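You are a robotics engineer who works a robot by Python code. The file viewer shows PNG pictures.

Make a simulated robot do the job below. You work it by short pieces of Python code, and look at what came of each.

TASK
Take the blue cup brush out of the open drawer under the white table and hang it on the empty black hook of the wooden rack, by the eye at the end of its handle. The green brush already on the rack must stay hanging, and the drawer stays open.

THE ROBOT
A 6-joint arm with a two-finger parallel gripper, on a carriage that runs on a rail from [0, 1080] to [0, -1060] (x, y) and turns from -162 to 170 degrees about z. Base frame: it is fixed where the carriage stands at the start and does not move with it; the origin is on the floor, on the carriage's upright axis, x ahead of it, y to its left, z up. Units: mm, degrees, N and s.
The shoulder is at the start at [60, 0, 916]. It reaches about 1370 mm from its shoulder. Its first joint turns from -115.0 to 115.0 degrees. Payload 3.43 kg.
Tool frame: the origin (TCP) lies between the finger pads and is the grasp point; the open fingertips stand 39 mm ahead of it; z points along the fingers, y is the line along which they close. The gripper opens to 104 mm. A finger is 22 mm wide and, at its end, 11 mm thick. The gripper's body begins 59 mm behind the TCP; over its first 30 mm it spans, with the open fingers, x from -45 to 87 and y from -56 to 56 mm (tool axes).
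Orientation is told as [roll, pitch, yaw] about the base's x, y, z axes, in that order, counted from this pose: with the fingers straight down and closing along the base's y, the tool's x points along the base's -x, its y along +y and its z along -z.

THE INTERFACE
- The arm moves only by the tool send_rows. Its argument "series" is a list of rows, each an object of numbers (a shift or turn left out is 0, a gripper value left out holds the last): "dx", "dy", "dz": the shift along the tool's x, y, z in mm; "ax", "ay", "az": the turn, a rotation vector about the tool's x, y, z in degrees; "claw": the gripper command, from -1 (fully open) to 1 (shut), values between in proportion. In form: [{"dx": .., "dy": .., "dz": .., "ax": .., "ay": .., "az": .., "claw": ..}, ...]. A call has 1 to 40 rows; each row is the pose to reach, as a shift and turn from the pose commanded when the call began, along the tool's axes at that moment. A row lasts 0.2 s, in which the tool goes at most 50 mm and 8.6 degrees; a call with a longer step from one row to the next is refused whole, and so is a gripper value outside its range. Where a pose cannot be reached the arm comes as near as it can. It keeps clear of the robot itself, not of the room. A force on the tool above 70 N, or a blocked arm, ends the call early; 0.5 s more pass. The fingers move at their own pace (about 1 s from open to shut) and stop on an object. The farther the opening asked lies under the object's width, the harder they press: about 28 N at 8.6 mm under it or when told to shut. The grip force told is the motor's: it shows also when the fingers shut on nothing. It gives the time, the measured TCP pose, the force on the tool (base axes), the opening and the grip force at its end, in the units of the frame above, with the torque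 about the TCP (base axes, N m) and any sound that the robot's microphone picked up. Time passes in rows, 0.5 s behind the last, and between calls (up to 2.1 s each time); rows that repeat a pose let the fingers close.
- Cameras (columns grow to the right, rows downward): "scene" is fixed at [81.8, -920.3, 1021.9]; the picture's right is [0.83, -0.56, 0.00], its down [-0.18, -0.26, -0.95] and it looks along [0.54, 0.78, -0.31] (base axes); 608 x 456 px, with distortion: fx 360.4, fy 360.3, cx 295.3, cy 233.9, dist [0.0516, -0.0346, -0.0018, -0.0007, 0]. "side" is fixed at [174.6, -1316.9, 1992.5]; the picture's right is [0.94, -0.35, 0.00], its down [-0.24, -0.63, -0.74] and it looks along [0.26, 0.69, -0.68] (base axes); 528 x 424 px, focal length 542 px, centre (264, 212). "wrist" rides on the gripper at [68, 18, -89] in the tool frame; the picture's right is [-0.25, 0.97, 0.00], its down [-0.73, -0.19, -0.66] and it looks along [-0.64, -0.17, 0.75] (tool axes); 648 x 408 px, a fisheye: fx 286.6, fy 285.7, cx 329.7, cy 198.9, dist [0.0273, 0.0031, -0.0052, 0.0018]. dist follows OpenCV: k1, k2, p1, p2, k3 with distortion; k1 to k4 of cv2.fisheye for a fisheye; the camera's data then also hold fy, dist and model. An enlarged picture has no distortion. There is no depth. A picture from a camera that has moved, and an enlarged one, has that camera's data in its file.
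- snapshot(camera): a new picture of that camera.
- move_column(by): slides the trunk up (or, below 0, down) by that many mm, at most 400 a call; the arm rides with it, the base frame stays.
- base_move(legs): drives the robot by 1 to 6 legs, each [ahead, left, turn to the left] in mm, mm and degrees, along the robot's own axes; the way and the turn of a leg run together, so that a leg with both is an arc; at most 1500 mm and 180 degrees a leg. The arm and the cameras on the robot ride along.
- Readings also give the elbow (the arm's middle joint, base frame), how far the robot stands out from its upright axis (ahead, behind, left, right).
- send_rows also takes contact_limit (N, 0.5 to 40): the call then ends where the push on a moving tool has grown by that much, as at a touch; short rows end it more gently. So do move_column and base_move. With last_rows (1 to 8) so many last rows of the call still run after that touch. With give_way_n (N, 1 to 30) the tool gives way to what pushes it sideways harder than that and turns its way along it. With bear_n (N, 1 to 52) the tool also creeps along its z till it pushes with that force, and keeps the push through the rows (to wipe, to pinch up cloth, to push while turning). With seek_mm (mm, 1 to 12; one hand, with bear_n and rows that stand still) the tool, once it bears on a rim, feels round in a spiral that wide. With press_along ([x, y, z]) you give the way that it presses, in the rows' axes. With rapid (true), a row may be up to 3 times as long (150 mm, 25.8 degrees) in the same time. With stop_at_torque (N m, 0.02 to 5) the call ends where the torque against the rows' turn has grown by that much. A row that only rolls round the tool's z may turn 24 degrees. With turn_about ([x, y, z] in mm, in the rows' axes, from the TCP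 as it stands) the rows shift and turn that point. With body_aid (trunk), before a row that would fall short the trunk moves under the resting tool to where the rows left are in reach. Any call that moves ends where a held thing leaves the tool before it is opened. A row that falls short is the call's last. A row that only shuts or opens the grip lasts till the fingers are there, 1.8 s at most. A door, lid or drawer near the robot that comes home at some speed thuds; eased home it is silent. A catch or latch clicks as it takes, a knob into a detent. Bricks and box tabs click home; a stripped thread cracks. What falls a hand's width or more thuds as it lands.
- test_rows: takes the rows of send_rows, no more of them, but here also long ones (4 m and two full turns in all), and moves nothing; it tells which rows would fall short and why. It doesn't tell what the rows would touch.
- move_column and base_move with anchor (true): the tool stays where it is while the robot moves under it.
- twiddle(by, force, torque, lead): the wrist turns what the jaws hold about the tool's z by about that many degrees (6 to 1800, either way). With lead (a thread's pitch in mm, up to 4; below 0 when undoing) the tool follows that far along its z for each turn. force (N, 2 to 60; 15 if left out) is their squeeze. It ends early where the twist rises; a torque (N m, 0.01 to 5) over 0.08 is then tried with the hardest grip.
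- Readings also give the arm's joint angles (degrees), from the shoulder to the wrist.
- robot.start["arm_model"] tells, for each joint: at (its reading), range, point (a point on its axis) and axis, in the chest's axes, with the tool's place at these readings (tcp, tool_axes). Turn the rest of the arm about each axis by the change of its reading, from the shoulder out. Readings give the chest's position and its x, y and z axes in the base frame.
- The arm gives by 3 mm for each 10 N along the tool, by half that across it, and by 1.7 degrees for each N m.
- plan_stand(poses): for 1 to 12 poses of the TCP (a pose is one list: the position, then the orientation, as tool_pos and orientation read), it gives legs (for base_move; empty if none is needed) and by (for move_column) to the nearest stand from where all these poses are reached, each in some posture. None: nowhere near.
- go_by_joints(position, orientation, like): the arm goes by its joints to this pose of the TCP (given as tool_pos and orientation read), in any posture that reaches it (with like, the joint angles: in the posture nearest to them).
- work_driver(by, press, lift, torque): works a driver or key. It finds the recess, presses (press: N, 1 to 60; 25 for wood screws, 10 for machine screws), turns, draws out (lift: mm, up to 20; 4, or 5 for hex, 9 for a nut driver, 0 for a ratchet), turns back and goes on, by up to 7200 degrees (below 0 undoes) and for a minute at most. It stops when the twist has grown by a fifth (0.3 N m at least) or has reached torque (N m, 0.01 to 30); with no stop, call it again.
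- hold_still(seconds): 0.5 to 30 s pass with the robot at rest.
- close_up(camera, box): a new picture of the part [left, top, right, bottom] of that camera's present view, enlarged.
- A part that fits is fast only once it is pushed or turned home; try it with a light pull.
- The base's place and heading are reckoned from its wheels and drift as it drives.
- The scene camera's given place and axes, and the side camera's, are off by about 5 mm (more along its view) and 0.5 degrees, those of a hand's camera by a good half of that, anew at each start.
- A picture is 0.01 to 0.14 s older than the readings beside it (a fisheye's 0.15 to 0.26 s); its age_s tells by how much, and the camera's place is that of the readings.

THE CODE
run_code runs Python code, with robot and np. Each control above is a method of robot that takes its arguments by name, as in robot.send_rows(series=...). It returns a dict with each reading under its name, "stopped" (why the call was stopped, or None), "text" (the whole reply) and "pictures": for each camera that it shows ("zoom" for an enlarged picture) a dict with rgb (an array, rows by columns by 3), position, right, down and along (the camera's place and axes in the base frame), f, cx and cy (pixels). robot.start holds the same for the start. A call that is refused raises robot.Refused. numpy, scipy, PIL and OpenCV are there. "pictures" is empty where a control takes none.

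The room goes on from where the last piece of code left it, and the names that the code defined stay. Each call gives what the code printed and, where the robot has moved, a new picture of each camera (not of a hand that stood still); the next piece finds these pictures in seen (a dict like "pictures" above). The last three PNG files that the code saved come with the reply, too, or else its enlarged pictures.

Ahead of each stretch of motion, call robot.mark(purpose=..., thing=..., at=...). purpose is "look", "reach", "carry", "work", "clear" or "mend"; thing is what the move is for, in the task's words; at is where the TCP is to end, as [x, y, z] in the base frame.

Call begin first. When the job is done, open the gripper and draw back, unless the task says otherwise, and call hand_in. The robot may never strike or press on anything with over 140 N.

Request:
begin()

```text
The code runs in /workdir/runs/start0.
time_s: 0.0
tool_pos: [434.0, 166.4, 464.3]
orientation: [0.0, 0.0, 0.0]
ft_force: [0.8, 0.2, -0.2]
moment: [-0.03, -0.01, 0.01]
finger_gap: 104.1
gripper_force: 0.2
joint angles: [-24.1, 74.5, 0.0, 146.6, 0.0, -41.2, 24.1]
elbow: [677.4, 278.9, 1056.6]
trunk travel left (down, up): [-531.0, 459.0]
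robot x, y, heading: [1.1, -1.9, 0.1]
stands out: [782.0, 292.0, 1310.0, 1290.0]
chest position: [0.2, 0.1, 916.0]
chest axes: [[1.0, 0.0, 0.0], [0.0, 1.0, 0.0], [0.0, 0.0, 1.0]]
at 0 s; pictures: scene, wrist, side
```

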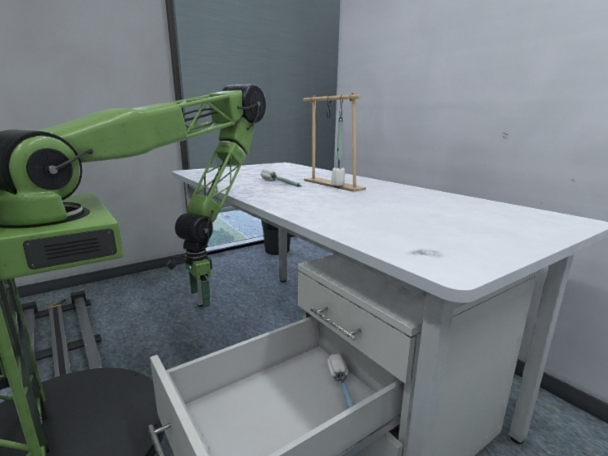

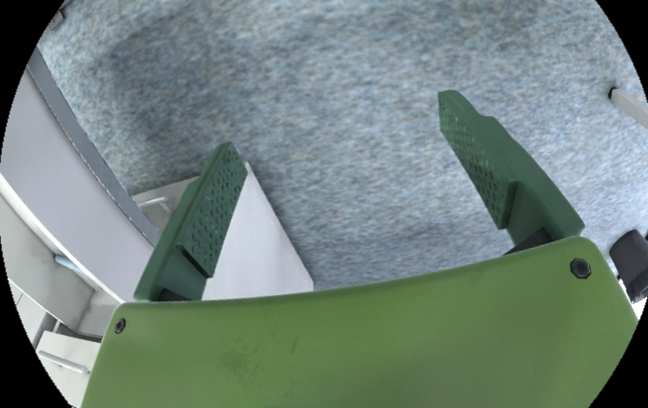

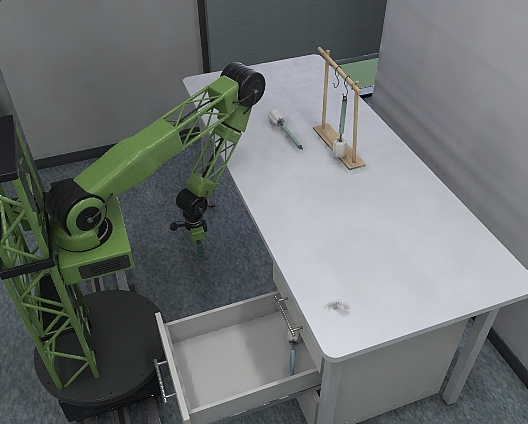

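```python
import json
print({k:v for k,v in robot.start.items() if k not in('pictures','text')})
for k,p in robot.start['pictures'].items():
    print(k,{a:b for a,b in p.items() if a!='rgb'})
from PIL import Image
Z={}
def cu(name,cam,box):
    r=robot.close_up(camera=cam,box=box)
    p=r['pictures']['zoom']; Z[name]=p
    Image.fromarray(p['rgb']).save(name+'.png')
    print(name,p['rgb'].shape,{a:b for a,b in p.items() if a!='rgb'})
    return p
cu('sb','scene',[290,335,390,425])
cu('db','side',[250,305,340,395])
cu('sr','scene',[285,80,385,200])
```

```text
{'stopped': None, 'time_s': 0.0, 'tool_pos': [434.0, 166.4, 464.3], 'orientation': [0.0, 0.0, 0.0], 'ft_force': [0.8, 0.2, -0.2], 'moment': [-0.03, -0.01, 0.01], 'finger_gap': 104.1, 'gripper_force': 0.2, 'joint angles': [-24.1, 74.5, 0.0, 146.6, 0.0, -41.2, 24.1], 'elbow': [677.4, 278.9, 1056.6], 'trunk travel left (down, up)': [-531.0, 459.0], 'robot x, y, heading': [1.1, -1.9, 0.1], 'stands out': [782.0, 292.0, 1310.0, 1290.0], 'chest position': [0.2, 0.1, 916.0], 'chest axes': [[1.0, 0.0, 0.0], [0.0, 1.0, 0.0], [0.0, 0.0, 1.0]], 'arm_model': {'at': [-24.1, 74.54, 0.0, 146.62, 0.0, -41.16, 24.1], 'range': [[-112.0, 112.0], [-18.0, 155.0], [0.0, 0.0], [2.0, 147.0], [-164.0, 164.0], [-115.0, 115.0], [-172.0, 172.0]], 'point': [[60.0, 0.0, -100.0], [60.0, 0.0, 0.0], [242.1, 81.5, 55.2], [678.3, 276.6, 139.2], [621.8, 251.3, -2.2], [433.9, 167.3, -237.7], [433.9, 167.3, -307.7]], 'axis': [[0.0, 0.0, -1.0], [-0.4084, 0.9128, 0.0], [0.0, 0.0, 0.0], [-0.4084, 0.9128, 0.0], [-0.6008, -0.2688, -0.7529], [-0.4084, 0.9128, 0.0], [0.0, 0.0, -1.0]], 'slides': [False, False, False, False, False, False, False], 'tcp': [433.9, 167.3, -452.2], 'tool_axes': [[-1.0, -0.0001, 0.0], [-0.0001, 1.0, 0.0], [0.0, 0.0, -1.0]]}}
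scene {'position': array([  81.8, -920.3, 1021.9]), 'right': array([ 0.8254, -0.5646,  0.    ]), 'down': array([-0.1773, -0.2592, -0.9494]), 'along': array([ 0.536 ,  0.7836, -0.314 ]), 'f': 360.4, 'cx': 295.3, 'cy': 233.9, 'fy': 360.3, 'dist': array([ 0.0516, -0.0346, -0.0018, -0.0007,  0.    ]), 'model': 'radial', 'age_s': 0.02}
wrist {'position': array([364.5, 184.6, 552.8]), 'right': array([2.521e-01, 9.677e-01, 4.000e-04]), 'down': array([ 0.7294, -0.1903,  0.657 ]), 'along': array([ 0.6359, -0.1654, -0.7539]), 'f': 286.6, 'cx': 329.7, 'cy': 198.9, 'fy': 285.7, 'dist': array([ 0.0273,  0.0031, -0.0052,  0.0018]), 'model': 'fisheye', 'age_s': 0.167}
side {'position': array([  174.6, -1316.9,  1992.5]), 'right': array([ 0.9357, -0.3529,  0.    ]), 'down': array([-0.2383, -0.632 , -0.7374]), 'along': array([ 0.2602,  0.69  , -0.6755]), 'f': 541.6, 'cx': 264.0, 'cy': 212.0, 'age_s': 0.038}
sb (454, 608, 3) {'position': array([  81.8, -920.3, 1021.9]), 'right': array([ 0.8254, -0.5646,  0.    ]), 'down': array([-0.1773, -0.2592, -0.9494]), 'along': array([ 0.536 ,  0.7836, -0.314 ]), 'f': 1843.7, 'cx': 76.3, 'cy': -515.1, 'age_s': 0.02}
db (424, 528, 3) {'position': array([  174.6, -1316.9,  1992.5]), 'right': array([ 0.9357, -0.3529,  0.    ]), 'down': array([-0.2383, -0.632 , -0.7374]), 'along': array([ 0.2602,  0.69  , -0.6755]), 'f': 2551.5, 'cx': 118.0, 'cy': -438.1, 'age_s': 0.038}
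sr (454, 608, 3) {'position': array([  81.8, -920.3, 1021.9]), 'right': array([ 0.8254, -0.5646,  0.    ]), 'down': array([-0.1773, -0.2592, -0.9494]), 'along': array([ 0.536 ,  0.7836, -0.314 ]), 'f': 1381.2, 'cx': 152.3, 'cy': 583.7, 'age_s': 0.02}
at 0 s; pictures: sb.png, db.png, sr.png
```

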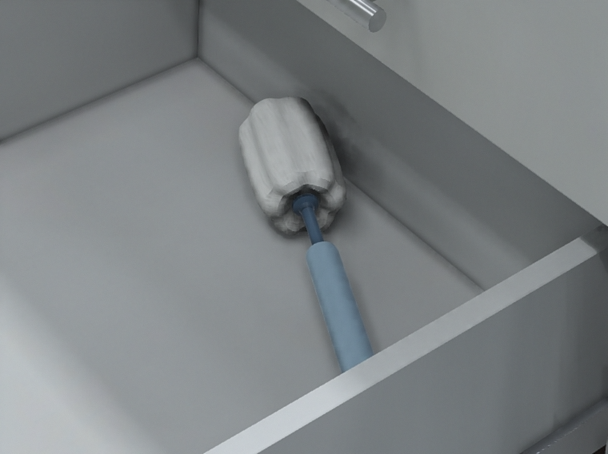

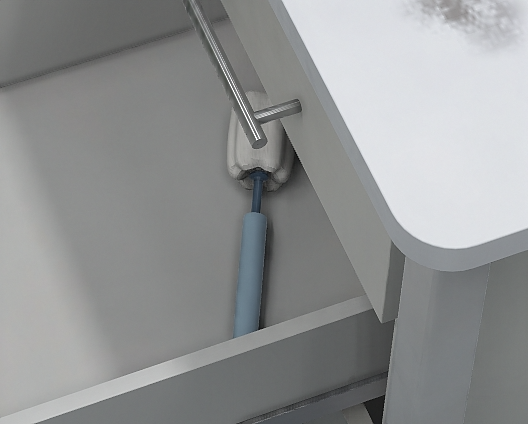

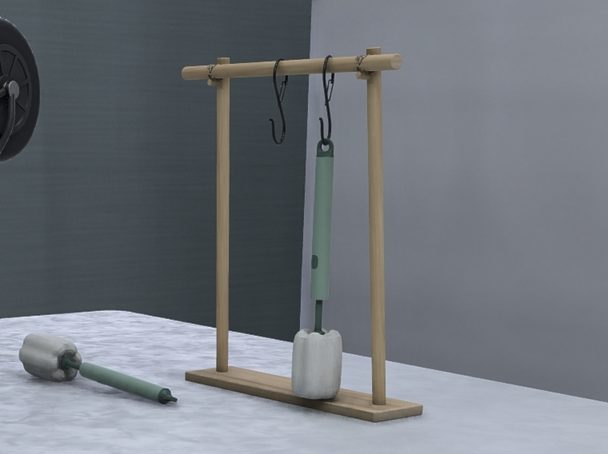

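```python
cu('sh','scene',[318,88,353,128])
cu('dh','side',[320,62,360,107])
cu('dr','side',[260,35,385,180])
```

```text
sh (454, 608, 3) {'position': array([  81.8, -920.3, 1021.9]), 'right': array([ 0.8254, -0.5646,  0.    ]), 'down': array([-0.1773, -0.2592, -0.9494]), 'along': array([ 0.536 ,  0.7836, -0.314 ]), 'f': 4157.8, 'cx': -157.1, 'cy': 1667.6, 'age_s': 0.02}
dh (424, 528, 3) {'position': array([  174.6, -1316.9,  1992.5]), 'right': array([ 0.9357, -0.3529,  0.    ]), 'down': array([-0.2383, -0.632 , -0.7374]), 'along': array([ 0.2602,  0.69  , -0.6755]), 'f': 5103.0, 'cx': -452.1, 'cy': 1413.3, 'age_s': 0.038}
dr (424, 528, 3) {'position': array([  174.6, -1316.9,  1992.5]), 'right': array([ 0.9357, -0.3529,  0.    ]), 'down': array([-0.2383, -0.632 , -0.7374]), 'along': array([ 0.2602,  0.69  , -0.6755]), 'f': 1583.7, 'cx': 92.9, 'cy': 517.6, 'age_s': 0.038}
at 0 s; pictures: sh.png, dh.png, dr.png
```

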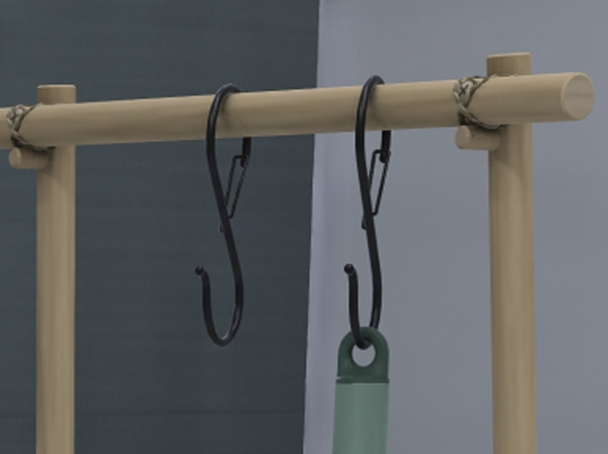

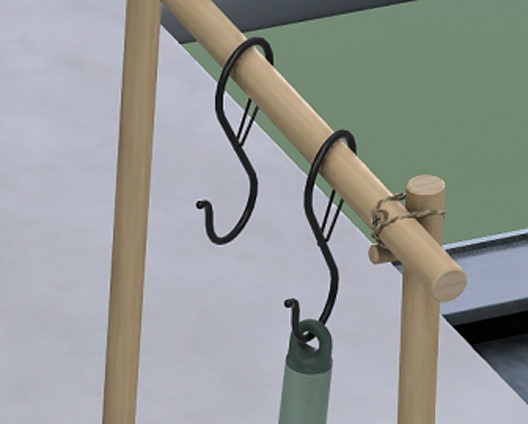

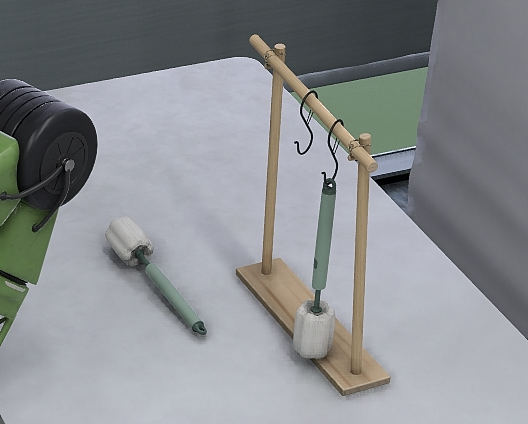

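```python
import cv2
np.set_printoptions(precision=1,suppress=True)
Z['scene']=robot.start['pictures']['scene'];Z['side']=robot.start['pictures']['side'];Z['w0']=robot.start['pictures']['wrist']
def ray(p,uv):
    if isinstance(p,str): p=Z[p]
    K=np.array([[p['f'],0,p['cx']],[0,p.get('fy',p['f']),p['cy']],[0,0,1.]])
    pt=np.array([[uv]],float)
    m=p.get('model')
    if m=='fisheye': x,y=cv2.fisheye.undistortPoints(pt,K,np.array(p['dist']))[0,0]
    elif m=='radial': x,y=cv2.undistortPoints(pt,K,np.array(p['dist']))[0,0]
    else: x,y=(uv[0]-p['cx'])/p['f'],(uv[1]-p['cy'])/p['f']
    d=x*np.array(p['right'])+y*np.array(p['down'])+np.array(p['along'])
    return np.array(p['position'],float),d/np.linalg.norm(d)
def proj(p,X):
    if isinstance(p,str): p=Z[p]
    X=np.atleast_2d(np.array(X,float))
    R=np.array([p['right'],p['down'],p['along']]); c=(X-p['position'])@R.T
    K=np.array([[p['f'],0,p['cx']],[0,p.get('fy',p['f']),p['cy']],[0,0,1.]])
    m=p.get('model')
    if m=='fisheye': return cv2.fisheye.projectPoints(c[None],np.zeros(3),np.zeros(3),K,np.array(p['dist']))[0][0]
    if m=='radial': return cv2.projectPoints(c,np.zeros(3),np.zeros(3),K,np.array(p['dist']))[0][:,0]
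    return c[:,:2]/c[:,2:]*p['f']+[p['cx'],p['cy']]
def tri(*obs):
    A=np.zeros((3,3));b=np.zeros(3);rs=[ray(p,uv) for p,uv in obs]
    for o,d in rs:
        M=np.eye(3)-np.outer(d,d);A+=M;b+=M@o
    X=np.linalg.solve(A,b)
    return X,[round(float(np.linalg.norm(np.cross(X-o,d))),1) for o,d in rs]
def onz(p,uv,z,ax=2):
    o,d=ray(p,uv);return o+d*(z-o[ax])/d[ax]
for n,o in dict(
 hooktip=[('sh',(199,271)),('dh',(200,205))],
 hookbot=[('sh',(222,343)),('dh',(220,241))],
 hooktop=[('sh',(229,87)),('dh',(257,40))],
 hook2tip=[('sh',(349,269)),('dh',(288,303))],
 barend=[('sh',(578,96)),('dh',(449,286))],
 posttop=[('sh',(508,56)),('dh',(426,184))],
 barfar=[('sr',(184,73)),('dr',(254,38))],
 postfar=[('sr',(223,59)),('dr',(280,46))],
 geye=[('sh',(363,354)),('dh',(310,343))],
 ghandlebot=[('sr',(319,298)),('dr',(319,287))],
 gspongetop=[('sr',(318,333)),('dr',(317,309))],
 postbase=[('sr',(379,403)),('dr',(356,372))],
 postbasefar=[('sr',(222,370)),('dr',(267,272))],
 basecorner=[('sr',(376,422)),('dr',(344,396))],
 b_handle_top=[('sb',(321,247)),('db',(256,217))],
 b_neck=[('sb',(305,201)),('db',(259,175))],
 pull_end=[('sb',(378,21)),('db',(259,142))],
 drawer_cornerNL=[('scene',(204,456)),('side',(190,415))],
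 drawer_front_far=[('scene',(153,357)),('side',(158,314))],
 g2eye=[('sr',(174,400)),('dr',(203,331))],
 g2h=[('sr',(82,368)),('dr',(150,267))],
 table_corner=[('scene',(462,292)),('side',(331,358))],
).items(): print(n,*tri(*o))
cu('sd','scene',[140,240,460,456])
cu('dd','side',[145,255,365,424])
```

```text
hooktip [1012.7  220.4 1027.1] [5.5, 5.5]
hookbot [1028.2  227.9 1004.3] [4.3, 4.3]
hooktop [1035.5  233.  1085.3] [6.8, 6.8]
hook2tip [1011.3  143.3 1027.4] [5.1, 5.1]
barend [1026.7   59.4 1076.7] [4.9, 4.9]
posttop [1039.9  105.  1090.3] [5.0, 5.0]
barfar [1037.1  402.7 1076.7] [6.7, 6.7]
postfar [1046.6  345.8 1089.7] [5.6, 5.6]
geye [1028.6  154.3 1001.1] [5.4, 5.4]
ghandlebot [1029.8  155.   854.8] [6.4, 6.4]
gspongetop [1032.1  157.3  819. ] [6.3, 6.3]
postbase [1065.1   97.   752.3] [6.3, 6.3]
postbasefar [1054.8  346.6  752.4] [7.5, 7.5]
basecorner [1035.6   69.8  740.8] [5.8, 5.8]
b_handle_top [ 658.  -322.1  311.5] [5.9, 5.9]
b_neck [ 674.7 -289.2  312. ] [5.4, 5.4]
pull_end [ 629.3 -380.8  500.7] [3.8, 3.8]
drawer_cornerNL [ 216.4 -548.8  567.1] [27.6, 27.6]
drawer_front_far [ 227.6 -101.4  450.7] [8.6, 8.6]
g2eye [919.1 254.1 747. ] [5.5, 5.5]
g2h [900.  402.5 761.7] [8.0, 8.0]
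table_corner [ 621.7 -629.6  737.1] [3.5, 3.5]
sd (454, 608, 3) {'position': array([  81.8, -920.3, 1021.9]), 'right': array([ 0.8, -0.6,  0. ]), 'down': array([-0.2, -0.3, -0.9]), 'along': array([ 0.5,  0.8, -0.3]), 'f': 690.7, 'cx': 294.8, 'cy': 10.6, 'age_s': 0.02}
dd (424, 528, 3) {'position': array([  174.6, -1316.9,  1992.5]), 'right': array([ 0.9, -0.4,  0. ]), 'down': array([-0.2, -0.6, -0.7]), 'along': array([ 0.3,  0.7, -0.7]), 'f': 1299.8, 'cx': 285.6, 'cy': -84.8, 'age_s': 0.038}
at 0 s; pictures: sd.png, dd.png
```

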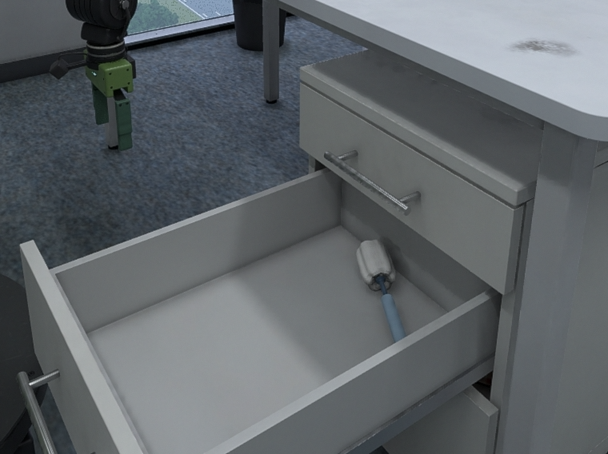

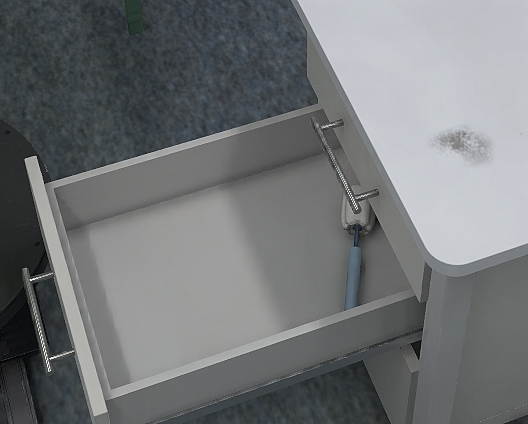

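```python
for n,o in dict(
 front_far_top=[('sd',(27,242)),('dd',(31,157))],
 wallfar_front=[('sd',(54,272)),('dd',(49,185))],
 wallfar_back=[('sd',(325,170)),('dd',(320,106))],
 floor_far_front=[('sd',(88,332)),('dd',(68,229))],
 wallnear_back=[('sd',(488,294)),('dd',(413,292))],
 topdr_nearbot=[('sd',(505,294)),('dd',(420,302))],
 pull_far=[('sd',(327,155)),('dd',(313,120))],
 pull_near=[('sd',(407,210)),('dd',(358,210))],
 opull_far=[('sd',(22,375)),('dd',(25,270))],
 topdr_farbot=[('sd',(300,146)),('dd',(307,75))],
 sponge_end=[('sb',(272,112)),('db',(257,100))],
).items(): print(n,*tri(*o))
for uv in [(183,80),(318,347),(527,294),(322,54)]: print('table',onz('side',uv,738))
for uv in [(172,171),(440,286),(608,222)]: print('table',onz('scene',uv,738))
print(onz('sb',(356,362),305),onz('db',(246,333),305))
print(onz('sb',(198,56),290),onz('sb',(483,290),290))
cu('sg','scene',[165,235,235,315])
cu('dg','side',[160,200,230,270])
cu('dg2','side',[262,103,312,155])
```

```text
front_far_top [229.8 -96.  450.1] [7.2, 7.2]
wallfar_front [ 247.9 -130.   416.9] [3.9, 3.9]
wallfar_back [ 673.1 -143.2  428.7] [0.7, 0.7]
floor_far_front [ 267.  -159.9  333.7] [3.6, 3.6]
wallnear_back [ 673.9 -480.   421.5] [2.5, 2.5]
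topdr_nearbot [ 669.5 -507.7  442.7] [3.0, 3.0]
pull_far [ 627.9 -214.3  502.5] [5.6, 5.6]
pull_near [ 630.  -379.6  501.3] [4.6, 4.6]
opull_far [ 182.2 -220.4  362.8] [6.9, 6.9]
topdr_farbot [669.  -86.6 445. ] [5.7, 5.7]
sponge_end [ 694.5 -236.2  330.1] [5.3, 5.3]
table [625.9 952.4 738. ]
table [ 603.9 -590.9  738. ]
table [1255.9 -642.8  738. ]
table [1346.1  962.7  738. ]
table [ 624.9 1012.9  738. ]
table [ 610.8 -592.   738. ]
table [1324.8 -610.6  738. ]
[ 621.9 -382.3  305. ] [ 616.3 -412.8  305. ]
[ 726.4 -118.6  290. ] [ 725.4 -371.9  290. ]
sg (454, 608, 3) {'position': array([  81.8, -920.3, 1021.9]), 'right': array([ 0.8, -0.6,  0. ]), 'down': array([-0.2, -0.3, -0.9]), 'along': array([ 0.5,  0.8, -0.3]), 'f': 2053.4, 'cx': 843.7, 'cy': -6.6, 'age_s': 0.02}
dg (424, 528, 3) {'position': array([  174.6, -1316.9,  1992.5]), 'right': array([ 0.9, -0.4,  0. ]), 'down': array([-0.2, -0.6, -0.7]), 'along': array([ 0.3,  0.7, -0.7]), 'f': 3280.5, 'cx': 681.9, 'cy': 72.7, 'age_s': 0.038}
dg2 (424, 528, 3) {'position': array([  174.6, -1316.9,  1992.5]), 'right': array([ 0.9, -0.4,  0. ]), 'down': array([-0.2, -0.6, -0.7]), 'along': array([ 0.3,  0.7, -0.7]), 'f': 4416.1, 'cx': 76.5, 'cy': 888.8, 'age_s': 0.038}
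at 0 s; pictures: sg.png, dg.png, dg2.png
```

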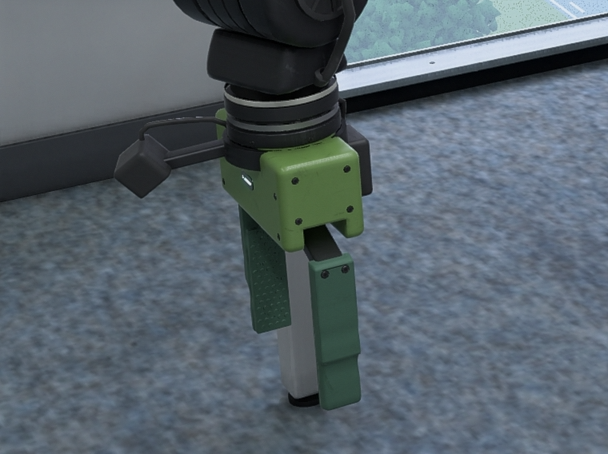

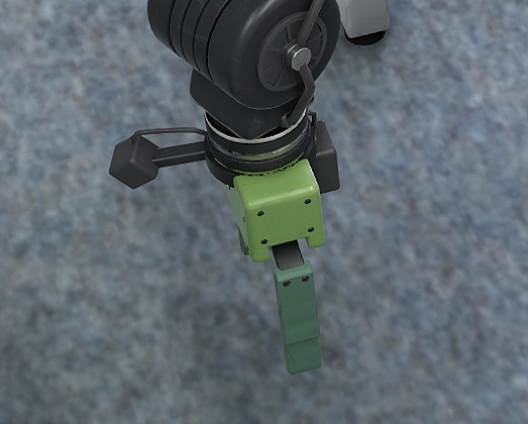

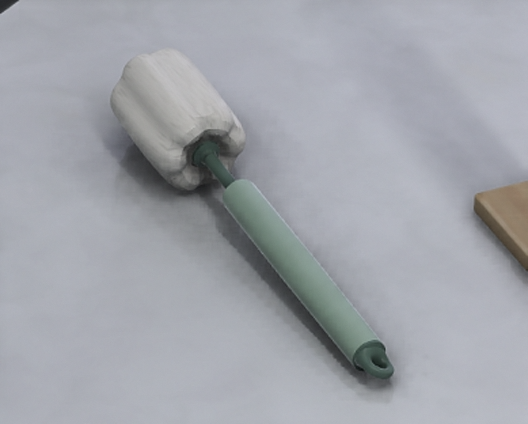

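```python
cu('wb','wrist',[40,240,100,290])
print(proj('sg',[434,103.4,425.3]),proj('dg',[434,103.4,425.3]))
cu('sb2','scene',[320,348,365,410])
cu('srob','scene',[0,70,280,330])
```

```text
wb (648, 648, 3) {'position': array([364.5, 184.6, 552.8]), 'right': array([0.3, 1. , 0. ]), 'down': array([ 0.7, -0.2,  0.7]), 'along': array([ 0.6, -0.2, -0.8]), 'f': 1125.2, 'cx': 1788.5, 'cy': -60.5, 'age_s': 0.167}
[[343.1 409.3]] [[279.3 378.3]]
sb2 (454, 608, 3) {'position': array([  81.8, -920.3, 1021.9]), 'right': array([ 0.8, -0.6,  0. ]), 'down': array([-0.2, -0.3, -0.9]), 'along': array([ 0.5,  0.8, -0.3]), 'f': 2679.3, 'cx': -45.1, 'cy': -845.1, 'age_s': 0.02}
srob (454, 608, 3) {'position': array([  81.8, -920.3, 1021.9]), 'right': array([ 0.8, -0.6,  0. ]), 'down': array([-0.2, -0.3, -0.9]), 'along': array([ 0.5,  0.8, -0.3]), 'f': 634.8, 'cx': 546.9, 'cy': 285.3, 'age_s': 0.02}
at 0 s; pictures: wb.png, sb2.png, srob.png
```

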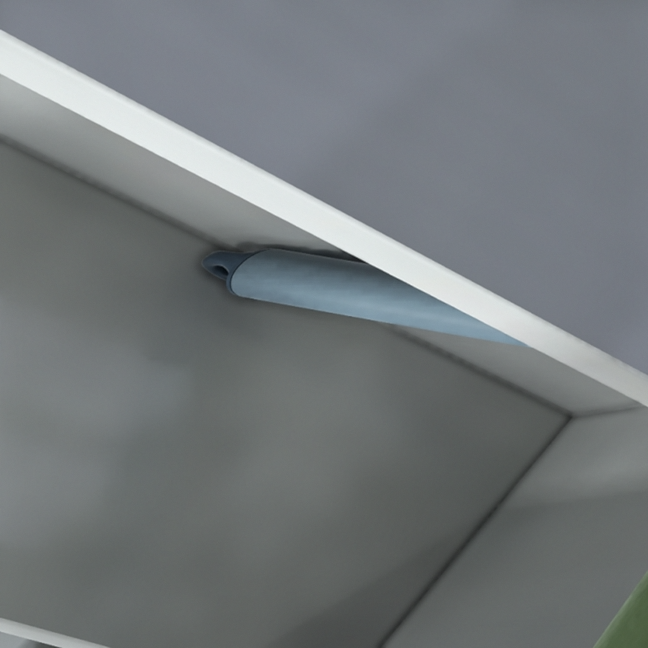

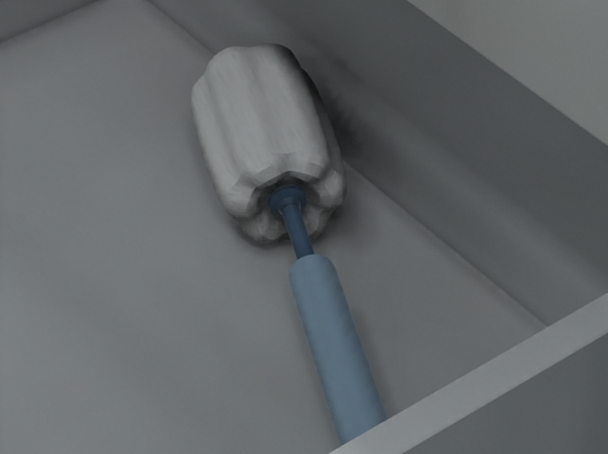

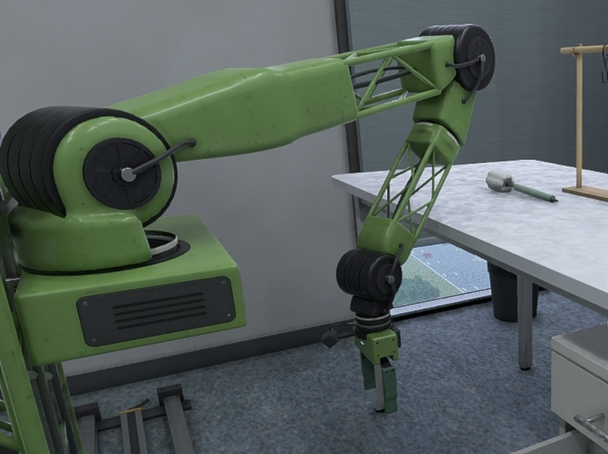

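```python
from scipy.spatial.transform import Rotation as Rot, Slerp
from scipy.optimize import least_squares
RAW=dict(Z)
pairs=dict(
 hooktip=[('sh',(199,271)),('dh',(200,205))],
 hook2tip=[('sh',(349,269)),('dh',(288,303))],
 barend=[('sh',(578,96)),('dh',(449,286))],
 posttop=[('sh',(508,56)),('dh',(426,184))],
 postfar=[('sr',(223,59)),('dr',(280,46))],
 geye=[('sh',(363,354)),('dh',(310,343))],
 basecorner=[('sr',(376,422)),('dr',(344,396))],
 b_neck=[('sb',(305,201)),('db',(259,175))],
 pull_end=[('sb',(378,21)),('db',(259,142))],
 screw1=[('sg',(325,274)),('dg',(286,284))],
 screw2=[('sg',(345,269)),('dg',(305,279))],
 screw3=[('sg',(295,181)),('dg',(260,213))],
 screw4=[('sg',(347,169)),('dg',(308,201))],
)
known=[('sg',(342,406),[434,103.4,425.3+1]),('dg',(304,371),[434,103.4,425.3+1])]
def camof(p):
    q=np.array(p['position'])
    if np.allclose(q,[81.8,-920.3,1021.9]): return 0
    if np.allclose(q,[174.6,-1316.9,1992.5]): return 1
    return 2
def corr(p,x):
    c=camof(p)
    if c==2: return p
    v=x[6*c:6*c+6];R=Rot.from_rotvec(np.radians(v[3:])).as_matrix()
    q=dict(p);q['position']=np.array(p['position'])+v[:3]
    for k in('right','down','along'): q[k]=R@np.array(p[k])
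    return q
def res(x):
    r=[]
    for o in pairs.values():
        oo=[(corr(RAW[n],x),uv) for n,uv in o];X,_=tri(*oo)
        for p,uv in oo: r+=list((proj(p,X)[0]-uv)/1.5)
    for n,uv,X in known: r+=list((proj(corr(RAW[n],x),X)[0]-uv)/2.5)
    r+=list(x/np.array([4,4,4,.35,.35,.35]*2))
    return np.array(r)
s=least_squares(res,np.zeros(12));XC=s.x
np.set_printoptions(precision=2,suppress=True)
print(XC,s.cost)
for n in RAW: Z[n]=corr(RAW[n],XC)
for n,o in pairs.items(): print(n,*tri(*o))
more=dict(b_handle_top=[('sb',(321,249)),('db',(256,217))],hookbot=[('sh',(222,343)),('dh',(222,241))],
 ghandlebot=[('sr',(319,298)),('dr',(319,287))],
 front_far_top=[('sd',(27,242)),('dd',(31,157))],
 wallfar_front=[('sd',(54,272)),('dd',(49,185))],
 topdr_nearbot=[('sd',(505,294)),('dd',(420,302))],
 pull_far=[('sd',(327,155)),('dd',(313,120))],
 opull_far=[('sd',(22,375)),('dd',(25,270))],
 topdr_farbot=[('sd',(300,146)),('dd',(307,75))])
for n,o in more.items(): print(n,*tri(*o))
def cu(name,cam,box,save=True):
    r=robot.close_up(camera=cam,box=[int(round(b)) for b in box])
    p=r['pictures']['zoom']; RAW[name]=p; Z[name]=corr(p,XC)
    if save: Image.fromarray(p['rgb']).save(name+'.png')
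    return Z[name]
p=cu('wb2','wrist',[48,250,66,268]);print(p['f'],p['cx'],p['cy'])
for z in (295,300,305): print(onz('wb',(220,268),z))
```

```text
[-1.16 -0.95  1.11 -0.1  -0.06 -0.01 -0.73  0.33 -1.13  0.03  0.3   0.27] 2.192371179140092
hooktip [ 996.81  209.21 1028.8 ] [0.0, 0.0]
hook2tip [ 995.36  132.56 1029.27] [0.1, 0.1]
barend [1011.     49.64 1078.05] [0.0, 0.0]
posttop [1024.09   94.98 1091.4 ] [0.0, 0.0]
postfar [1030.62  334.09 1090.56] [0.1, 0.1]
geye [1012.14  143.16 1003.34] [0.1, 0.1]
basecorner [1016.11   56.16  747.59] [0.3, 0.3]
b_neck [ 653.93 -307.34  336.43] [0.6, 0.6]
pull_end [ 612.05 -394.11  517.13] [0.4, 0.4]
screw1 [429.29 100.08 512.43] [0.1, 0.1]
screw2 [441.46 100.77 511.86] [0.1, 0.1]
screw3 [420.99 112.2  566.56] [0.2, 0.2]
screw4 [451.27 112.11 566.46] [0.0, 0.0]
b_handle_top [ 638.   -339.01  334.53] [1.1, 1.1]
hookbot [1012.41  216.45 1006.23] [0.9, 0.9]
ghandlebot [1011.93  142.24  859.17] [0.7, 0.7]
front_far_top [ 221.56 -103.45  456.46] [0.1, 0.1]
wallfar_front [ 239.11 -140.19  426.55] [3.0, 3.0]
topdr_nearbot [ 650.03 -519.83  462.94] [0.2, 0.2]
pull_far [ 611.89 -228.57  516.49] [0.3, 0.3]
opull_far [ 174.26 -229.3   372.6 ] [0.0, 0.0]
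topdr_farbot [ 652.06 -102.71  459.75] [0.2, 0.2]
2417.3 3643.2 -413.3
[ 592.42 -534.72  295.  ]
[ 588.   -520.77  300.  ]
[ 583.58 -506.81  305.  ]
at 0 s; pictures: wb2.png
```

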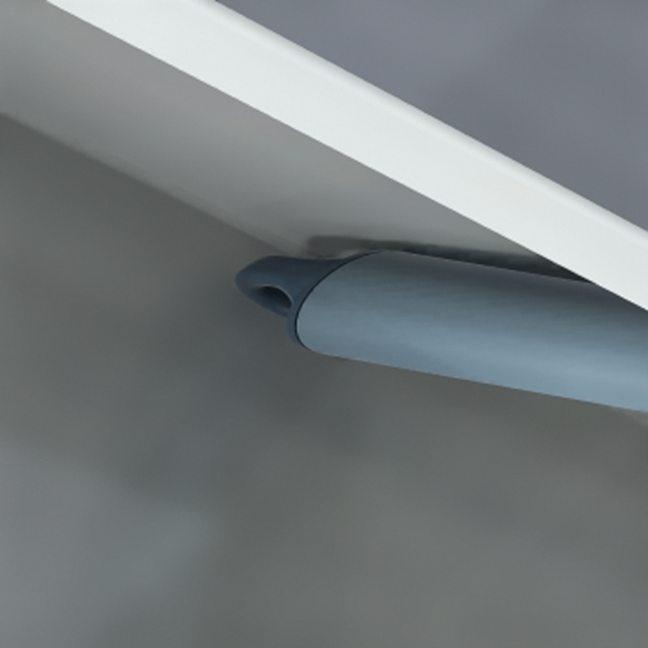

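```python
def unit(v): v=np.array(v,float);return v/np.linalg.norm(v)
def plane(p,a,b):
    o,d1=ray(p,a);_,d2=ray(p,b);return o,unit(np.cross(d1,d2))
pl=[plane('sb2',(288,205),(362,430)),plane('db',(258.5,180),(246.5,330)),plane('wb2',(400,309),(640,350))]
N=np.array([n for o,n in pl]);u,sv,vt=np.linalg.svd(N);ax=vt[2]*np.sign(vt[2][1]);print(ax,sv)
for y in(-339,-400,-465):
    A=N[:,[0,2]];b=np.array([n@o-n[1]*y for o,n in pl]);x=np.linalg.lstsq(A,b,rcond=None)[0];print(y,x,A@x-b)
print(onz('wb2',(272,297),-465,1))
for uv in [(183,80),(318,347),(527,294),(322,54)]: print('table',onz('side',uv,748))
for uv in [(172,171),(440,286),(608,222)]: print('table',onz('scene',uv,748))
print('floor',onz('sb',(198,56),310),onz('sb',(483,290),310),onz('wb',(572,415),310),onz('wb',(5,140),310))
print('near wall top',onz('sd',(488,294),435),onz('dd',(413,292),435),onz('dd',(108,392),435),onz('sd',(205,452),435))
print('far wall top',onz('sd',(54,270),435),onz('dd',(49,183),435),onz('sd',(325,168),435),onz('dd',(320,104),435))
AM=robot.start['arm_model']
def fk(q,chest=(0,0,916)):
    pts=[np.array(p,float) for p in AM['point']]+[np.array(AM['tcp'],float)]
    axs=[np.array(a,float) for a in AM['axis']];R=np.array(AM['tool_axes'],float).T
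    for i in range(7):
        if i==2: continue
        Ri=Rot.from_rotvec(unit(axs[i])*np.radians(q[i]-AM['at'][i])).as_matrix()
        for j in range(i+1,8): pts[j]=pts[i]+Ri@(pts[j]-pts[i])
        for j in range(i+1,7): axs[j]=Ri@axs[j]
        R=Ri@R
    return np.array(pts)+np.array(chest),R
lo=np.array(AM['range'])[:,0]-1e-3;hi=np.array(AM['range'])[:,1]+1e-3
def ik(p,R,q0,chest=(0,0,916)):
    def f(q):
        P,Rq=fk(q,chest);return np.r_[P[7]-p,300*Rot.from_matrix(Rq@R.T).as_rotvec()]
    s=least_squares(f,np.clip(q0,lo+1e-4,hi-1e-4),bounds=(lo,hi));return s.x,np.linalg.norm(s.fun)
R0=np.diag([-1.,1,-1])
def o2R(o): return Rot.from_euler('xyz',o,degrees=True).as_matrix()@R0
def R2o(R): return Rot.from_matrix(R@R0.T).as_euler('xyz',degrees=True)
print(tri(('srob',(243,327)),('side',(134,267))))
cu('sh2','scene',[331,104,347,124]);cu('dh2','side',[335,88,353,106])
```

```text
[0.45 0.89 0.08] [1.53 0.82 0.  ]
-339 [638.33 328.59] [-0.07  0.06 -0.02]
-400 [607.6  323.25] [-0.18  0.15 -0.06]
-465 [574.86 317.56] [-0.29  0.24 -0.1 ]
[ 570.7  -465.    320.65]
table [603.54 933.33 748.  ]
table [ 588.92 -595.41  748.  ]
table [1231.56 -645.51  748.  ]
table [1313.33  940.33  748.  ]
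table [602.27 932.7  748.  ]
table [ 593.45 -603.76  748.  ]
table [1288.68 -621.07  748.  ]
floor [ 708.95 -142.37  310.  ] [ 708.27 -388.58  310.  ] [ 706.57 -473.49  310.  ] [ 504.01 -475.54  310.  ]
near wall top [ 661.39 -488.43  435.  ] [ 656.21 -488.1   435.  ] [ 235.76 -482.27  435.  ] [ 282.59 -481.2   435.  ]
far wall top [ 240.4  -149.47  435.  ] [ 236.91 -141.46  435.  ] [ 670.21 -147.38  435.  ] [ 657.47 -143.79  435.  ]
(array([ 180.75, -122.41,  731.56]), [0.0, 0.0])
at 0 s; pictures: sh2.png, dh2.png
```

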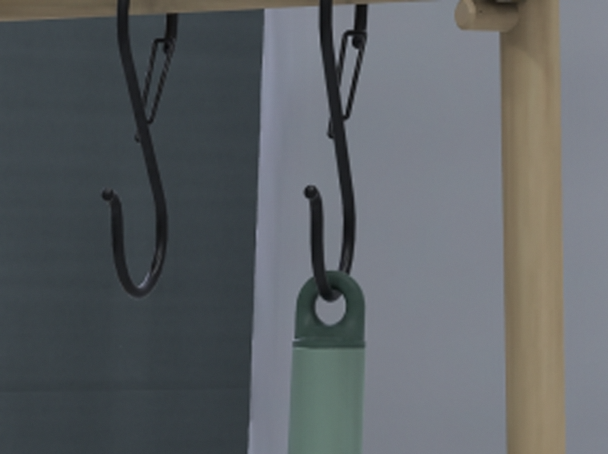

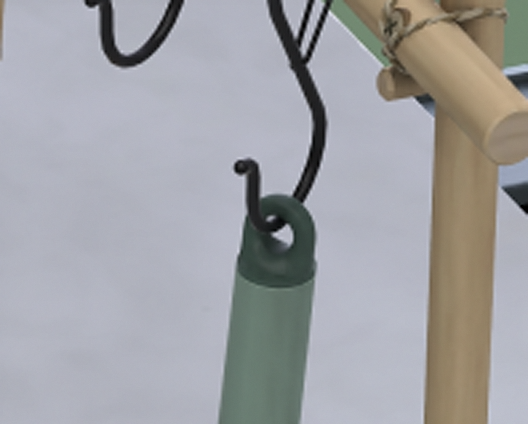

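```python
T0=np.array([434.0,166.4,464.3])
for n,o in dict(cam=[('sg',(142,168)),('dg',(133,163))],cable=[('sg',(147,124)),('dg',(137,132))],camlow=[('sg',(142,198)),('dg',(138,188))],
  bodytopc=[('sg',(283,168)),('dg',(248,200))],bodybot=[('sg',(290,250)),('dg',(256,262))],bodybot2=[('sg',(360,233)),('dg',(323,244))],
  box=[('sg',(372,189)),('dg',(340,186))],hub=[('srob',(391,279)),('dg',(300,58))],cableend=[('sg',(320,77)),('dg',(289,122))]).items():
    X,e=tri(*o);print(n,R0.T@(X-T0),e)
def boxpts(l,h,n=6):
    g=np.stack(np.meshgrid(*[np.linspace(a,b,n) for a,b in zip(l,h)]),-1).reshape(-1,3);return g
def hand_pts(gap):
    P={}
    P['fing']=(np.r_[boxpts([-11,gap/2,-65],[11,gap/2+13,39]),boxpts([-11,-gap/2-13,-65],[11,-gap/2,39])],0)
    P['body']=(boxpts([-24,-56,-118],[24,56,-59]),0)
    P['box']=(boxpts([-45,-22,-110],[-22,22,-70]),0)
    P['flange']=(np.array([[0,0,z] for z in range(-180,-115,10)],float),38)
    P['cam']=(np.array([[74,20,-96.]]),21)
    P['cable']=(np.array([[74,20,-120.],[55,15,-125],[35,10,-125]]),4)
    P['wrist']=(np.array([[0,0,-214.5]]),68)
    return P
def dbox(X,l,h):
    q=np.maximum(np.array(l)-X,X-np.array(h));return np.linalg.norm(np.maximum(q,0),axis=1)+np.minimum(q.max(1),0)
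def dseg(X,a,b,r):
    a=np.array(a,float);b=np.array(b,float);t=np.clip((X-a)@(b-a)/((b-a)@(b-a)),0,1);return np.linalg.norm(X-a-t[:,None]*(b-a),axis=1)-r
ENV=dict(pull=lambda X:dseg(X,[612,-394,517],[612,-228,517],6),cab=lambda X:dbox(X,[650,-520,459],[1200,-102,640]),
 near=lambda X:dbox(X,[235,-492,290],[720,-477,436]),far=lambda X:dbox(X,[235,-150,290],[720,-135,436]),
 front=lambda X:dbox(X,[212,-522,280],[235,-102,458]),table=lambda X:dbox(X,[590,-640,718],[1320,950,748]),
 apron=lambda X:dbox(X,[625,-600,670],[1290,900,720]),back=lambda X:dbox(X,[708,-490,290],[722,-135,436]))
def clear(p,R,gap,extra=None):
    out=[]
    H={n:(p+P@R.T,r) for n,(P,r) in hand_pts(gap).items()}
    if extra: H.update(extra)
    for n,(X,r) in H.items():
        for e,f in ENV.items(): out.append((round(float((f(X)-r).min()),1),n,e))
    return sorted(out)
EYE=np.array([574,-465,318.]);AX=unit([.45,.89,.08]);FL=309
def grasp(s,phi,lam,d):
    x=AX;z=unit(np.array([0,0,-1.])+x*x[2]);R=np.c_[x,np.cross(z,x),z]
    R=R@Rot.from_euler('X',-phi,degrees=True).as_matrix()@Rot.from_euler('Y',lam,degrees=True).as_matrix()
    return EYE+s*AX-(39-d)*R[:,2],R
for s_ in(50,60,70):
  for phi in(10,15,20,25):
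    for lam in(0,8,15):
        p,R=grasp(s_,phi,lam,0)
        low=min((p+R@np.array([a,b*21.5,39]))[2] for a in(-11,11) for b in(-1,1));d=(low-FL-1)/-R[2,2]
        p,R=grasp(s_,phi,lam,d)
        print(s_,phi,lam,round(d,1),clear(p,R,40)[:2],clear(p-R[:,2]*(d+14),R,40)[:2])
```

```text
cam [ 75.28  20.59 -98.48] [0.2, 0.2]
cable [  69.96   19.57 -124.4 ] [0.1, 0.1]
camlow [ 76.87  15.48 -82.1 ] [1.4, 1.4]
bodytopc [  17.62  -47.84 -109.01] [0.8, 0.8]
bodybot [ 19.61 -55.19 -62.47] [0.1, 0.1]
bodybot2 [-23.39 -51.95 -60.17] [0.7, 0.7]
box [-46.28 -13.87 -67.95] [0.4, 0.4]
hub [ -23.44  -49.5  -215.23] [0.1, 0.1]
cableend [ -14.72  -32.21 -150.75] [0.9, 0.9]
50 10 0 7.5 [(6.2, 'cam', 'cab'), (7.2, 'box', 'near')] [(6.0, 'cable', 'pull'), (10.1, 'box', 'near')]
50 10 8 6.1 [(-6.1, 'box', 'near'), (-2.3, 'body', 'near')] [(-3.2, 'box', 'near'), (-1.9, 'body', 'near')]
50 10 15 5.0 [(-7.5, 'box', 'near'), (-5.5, 'body', 'near')] [(-7.4, 'box', 'near'), (-5.2, 'body', 'near')]
50 15 0 5.8 [(11.4, 'box', 'near'), (14.1, 'body', 'near')] [(10.6, 'cable', 'pull'), (13.7, 'cam', 'pull')]
50 15 8 4.4 [(-2.7, 'box', 'near'), (1.7, 'body', 'near')] [(-2.0, 'box', 'near'), (1.5, 'body', 'near')]
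50 15 15 3.1 [(-7.3, 'body', 'near'), (-7.2, 'box', 'near')] [(-7.4, 'box', 'near'), (-4.5, 'body', 'near')]
50 20 0 4.0 [(15.7, 'box', 'near'), (18.2, 'body', 'near')] [(18.1, 'box', 'near'), (18.7, 'cam', 'pull')]
50 20 8 2.6 [(1.8, 'box', 'near'), (5.9, 'body', 'near')] [(1.8, 'box', 'near'), (6.4, 'body', 'near')]
50 20 15 1.3 [(-7.2, 'box', 'near'), (-5.6, 'body', 'near')] [(-7.1, 'box', 'near'), (-3.6, 'body', 'near')]
50 25 0 2.3 [(20.2, 'box', 'near'), (22.6, 'body', 'near')] [(22.5, 'box', 'near'), (26.2, 'body', 'near')]
50 25 8 0.8 [(6.5, 'box', 'near'), (10.4, 'body', 'near')] [(6.5, 'box', 'near'), (11.0, 'body', 'near')]
50 25 15 -0.6 [(-6.9, 'box', 'near'), (-1.5, 'body', 'near')] [(-7.1, 'box', 'near'), (-1.7, 'body', 'near')]
60 10 0 8.3 [(1.5, 'cam', 'cab'), (1.7, 'wrist', 'pull')] [(4.4, 'cable', 'pull'), (5.7, 'cam', 'cab')]
60 10 8 7.0 [(2.0, 'box', 'near'), (5.5, 'body', 'near')] [(0.4, 'cable', 'pull'), (1.4, 'box', 'near')]
60 10 15 5.9 [(-7.3, 'box', 'near'), (-4.1, 'body', 'near')] [(-6.8, 'box', 'near'), (-5.8, 'body', 'near')]
60 15 0 6.6 [(11.8, 'cam', 'cab'), (14.3, 'wrist', 'pull')] [(7.8, 'cable', 'pull'), (12.7, 'cam', 'pull')]
60 15 8 5.2 [(6.3, 'box', 'near'), (10.6, 'body', 'near')] [(6.0, 'box', 'near'), (8.1, 'cam', 'pull')]
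60 15 15 4.0 [(-6.1, 'box', 'near'), (-0.5, 'body', 'near')] [(-6.5, 'box', 'near'), (-1.6, 'body', 'near')]
60 20 0 4.9 [(22.4, 'cam', 'cab'), (24.6, 'box', 'near')] [(12.8, 'body', 'pull'), (16.5, 'cam', 'pull')]
60 20 8 3.5 [(10.8, 'box', 'near'), (14.9, 'body', 'near')] [(10.7, 'box', 'near'), (15.1, 'body', 'near')]
60 20 15 2.2 [(-3.3, 'box', 'near'), (3.4, 'body', 'near')] [(-3.3, 'box', 'near'), (2.8, 'body', 'near')]
60 25 0 3.2 [(29.0, 'box', 'near'), (29.2, 'body', 'pull')] [(23.5, 'body', 'pull'), (23.7, 'cam', 'pull')]
60 25 8 1.7 [(15.4, 'box', 'near'), (19.3, 'body', 'near')] [(15.4, 'box', 'near'), (19.8, 'body', 'near')]
60 25 15 0.4 [(1.2, 'box', 'near'), (7.5, 'body', 'near')] [(0.7, 'box', 'near'), (7.2, 'body', 'near')]
70 10 0 9.2 [(-3.2, 'wrist', 'pull'), (-3.1, 'cam', 'cab')] [(0.0, 'flange', 'pull'), (1.2, 'cam', 'cab')]
70 10 8 7.8 [(7.0, 'cam', 'cab'), (10.2, 'box', 'near')] [(-2.1, 'cable', 'pull'), (4.1, 'cam', 'pull')]
70 10 15 6.7 [(-2.6, 'box', 'near'), (2.5, 'body', 'near')] [(-2.0, 'box', 'near'), (0.7, 'cam', 'pull')]
70 15 0 7.4 [(7.1, 'cam', 'cab'), (10.1, 'wrist', 'pull')] [(5.9, 'cable', 'pull'), (8.8, 'body', 'pull')]
70 15 8 6.1 [(15.0, 'box', 'near'), (18.3, 'cam', 'cab')] [(6.0, 'cam', 'pull'), (8.2, 'cable', 'pull')]
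70 15 15 4.9 [(1.5, 'box', 'near'), (6.4, 'body', 'near')] [(0.9, 'box', 'near'), (6.8, 'cam', 'pull')]
70 20 0 5.8 [(17.6, 'cam', 'cab'), (24.4, 'wrist', 'pull')] [(8.3, 'body', 'pull'), (14.1, 'cable', 'pull')]
70 20 8 4.3 [(19.7, 'box', 'near'), (23.8, 'body', 'near')] [(12.8, 'cam', 'pull'), (19.6, 'box', 'near')]
70 20 15 3.1 [(5.3, 'box', 'near'), (11.3, 'body', 'near')] [(5.6, 'box', 'near'), (11.6, 'body', 'near')]
70 25 0 4.1 [(26.8, 'body', 'pull'), (28.1, 'cam', 'cab')] [(19.2, 'body', 'pull'), (21.1, 'cam', 'pull')]
70 25 8 2.6 [(24.3, 'box', 'near'), (28.2, 'body', 'near')] [(22.6, 'cam', 'pull'), (24.3, 'box', 'near')]
70 25 15 1.3 [(9.5, 'box', 'near'), (16.4, 'body', 'near')] [(9.5, 'box', 'near'), (16.1, 'body', 'near')]
at 0 s; pictures: none, as the robot has not moved
```

```python
from scipy.interpolate import PchipInterpolator, CubicSpline
from scipy.spatial.transform import RotationSpline
def armpts(q,chest):
    P,_=fk(q,chest);d=unit(P[4]-P[5]);b=P[4]+d*130
    return {'fore':(np.linspace(P[5]+d*50,b,16),52),'elbow':(P[3][None],95),'upper':(np.linspace(P[1],P[3],14),80)}
def smooth(wps,vmax=35,wmax=7,ramp=3):
    # wps: list of (p,R); returns rows of poses on a smooth path, and their waypoint parameter
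    P=np.array([w[0] for w in wps],float);Rs=Rot.from_matrix([w[1] for w in wps])
    seg=[max(np.linalg.norm(P[i+1]-P[i])/vmax,np.degrees((Rs[i].inv()*Rs[i+1]).magnitude())/wmax,1e-3) for i in range(len(P)-1)]
    t=np.r_[0,np.cumsum(seg)];fp=PchipInterpolator(t,P)
    Rm=Rs[len(P)//2];frv=PchipInterpolator(t,(Rm.inv()*Rs).as_rotvec());fr=lambda u:Rm*Rot.from_rotvec(frv(u))
    u=np.linspace(0,t[-1],600);pp=fp(u);rr=fr(u)
    c=np.r_[0,np.cumsum(np.maximum(np.linalg.norm(np.diff(pp,axis=0),axis=1)/vmax,np.degrees((rr[:-1].inv()*rr[1:]).magnitude())/wmax)+1e-12)]
    n=1
    while True:
        v=np.minimum(1,np.minimum(np.arange(1,n+1),np.arange(n,0,-1))/ramp)
        if v.sum()>=c[-1]: break
        n+=1
    uu=np.interp(np.cumsum(v)/v.sum()*c[-1],c,u)
    return [(fp(a),fr(a).as_matrix()) for a in uu],np.interp(uu,t,np.arange(len(t)))
def sim(path,q,chest,gap=40,show=0):
    worst=(1e9,);Q=[]
    for i,(p,R) in enumerate(path):
        q,e=ik(p,R,q,chest);Q.append(q);c=clear(p,R,gap,armpts(q,chest))
        ca=[k for k in c if k[1] in('fore','elbow','upper')][0]
        if show and (i%show==0 or i==len(path)-1): print(i,p.round(),q.round(),round(e,1),c[0],ca)
        worst=min(worst,ca)
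    Q=np.array(Q);return Q,worst
Gp,GR=grasp(58,16,0,6)
PRE=Gp+np.array([-95,40,45])
print(Gp,R2o(GR))
def hangR(theta,yaw):  # brush tilted theta from vertical (sponge toward robot), hand turned by yaw about the brush
    Rb=Rot.from_euler('y',-(90-theta),degrees=True).as_matrix()@R0
    return Rb@Rot.from_euler('X',-yaw,degrees=True).as_matrix()
for cy,cz in[(250,916),(350,916),(450,916),(300,716)]:
    ch=(0,cy,cz);st=T0+[0,cy,cz-916]
    path,_=smooth([(st,R0),([450,-60,520],Slerp([0,1],Rot.from_matrix([R0,GR]))(.65).as_matrix()),([475,-290,490],GR),(PRE,GR),(Gp,GR)],45,7.5)
    Q,w=sim(path,np.array(AM['at']),ch)
    print(cy,cz,len(path),w,'maxstep',np.abs(np.diff(Q,axis=0)).max(0).round(),'end',Q[-1].round())
    HR=hangR(60,16);Hp=np.array([990,212,1045])+HR@[58,0,-33]
    path,_=smooth([(Gp,GR),(PRE,GR),([440,-330,560],GR),([450,-250,900],GR),([700,50,1080],hangR(80,16)),(Hp,HR)],45,7.5)
    Q,w=sim(path,Q[-1],ch)
    print('   carry',len(path),w,'maxstep',np.abs(np.diff(Q,axis=0)).max(0).round(),'end',Q[-1].round(),Q.min(0).round(),Q.max(0).round())
```

```text
[ 590.83 -411.57  354.26] [  16.      4.59 -116.82]
250 916 25 (2.2, 'fore', 'table') maxstep [ 7.  3.  0.  6.  9.  3. 12.] end [ 54.  79.   0.  93. -72. -12. 137.]
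   carry 40 (32.4, 'fore', 'table') maxstep [ 4.  4.  0.  6. 14.  4. 15.] end [   8.   30.    0.  100. -135.  -29.  132.] [   8.   17.    0.   94. -155.  -49.   99.] [ 61.  78.   0. 133. -42. -12. 172.]
350 916 27 (1.4, 'fore', 'table') maxstep [ 7.  3.  0.  6. 12.  4. 13.] end [  58.   81.    0.   81. -110.  -13.  171.]
   carry 40 (49.0, 'fore', 'table') maxstep [ 4.  4.  0.  6. 14.  4. 16.] end [  15.   32.    0.   98. -135.  -34.  126.] [  15.   21.    0.   83. -157.  -54.  126.] [ 64.  80.   0. 124. -79. -13. 172.]
450 916 29 (0.9, 'fore', 'table') maxstep [ 7.  4.  0.  6. 12.  4. 17.] end [  62.   84.    0.   72. -114.  -16.  172.]
   carry 40 (78.5, 'fore', 'table') maxstep [3. 4. 0. 5. 6. 4. 5.] end [  22.   34.    0.   93. -137.  -39.  123.] [  22.   26.    0.   73. -159.  -59.  123.] [  68.   83.    0.  115. -114.  -16.  172.]
300 716 27 (-64.9, 'fore', 'table') maxstep [ 6.  4.  0.  5. 11.  5. 14.] end [  56.   64.    0.   98. -109.  -13.  172.]
   carry 40 (53.7, 'fore', 'table') maxstep [4. 4. 0. 5. 7. 6. 9.] end [  12.   24.    0.   84. -151.  -49.  149.] [  12.   10.    0.   84. -161.  -73.  145.] [ 63.  63.   0. 126. -98. -13. 172.]
at 0 s; pictures: none, as the robot has not moved
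```

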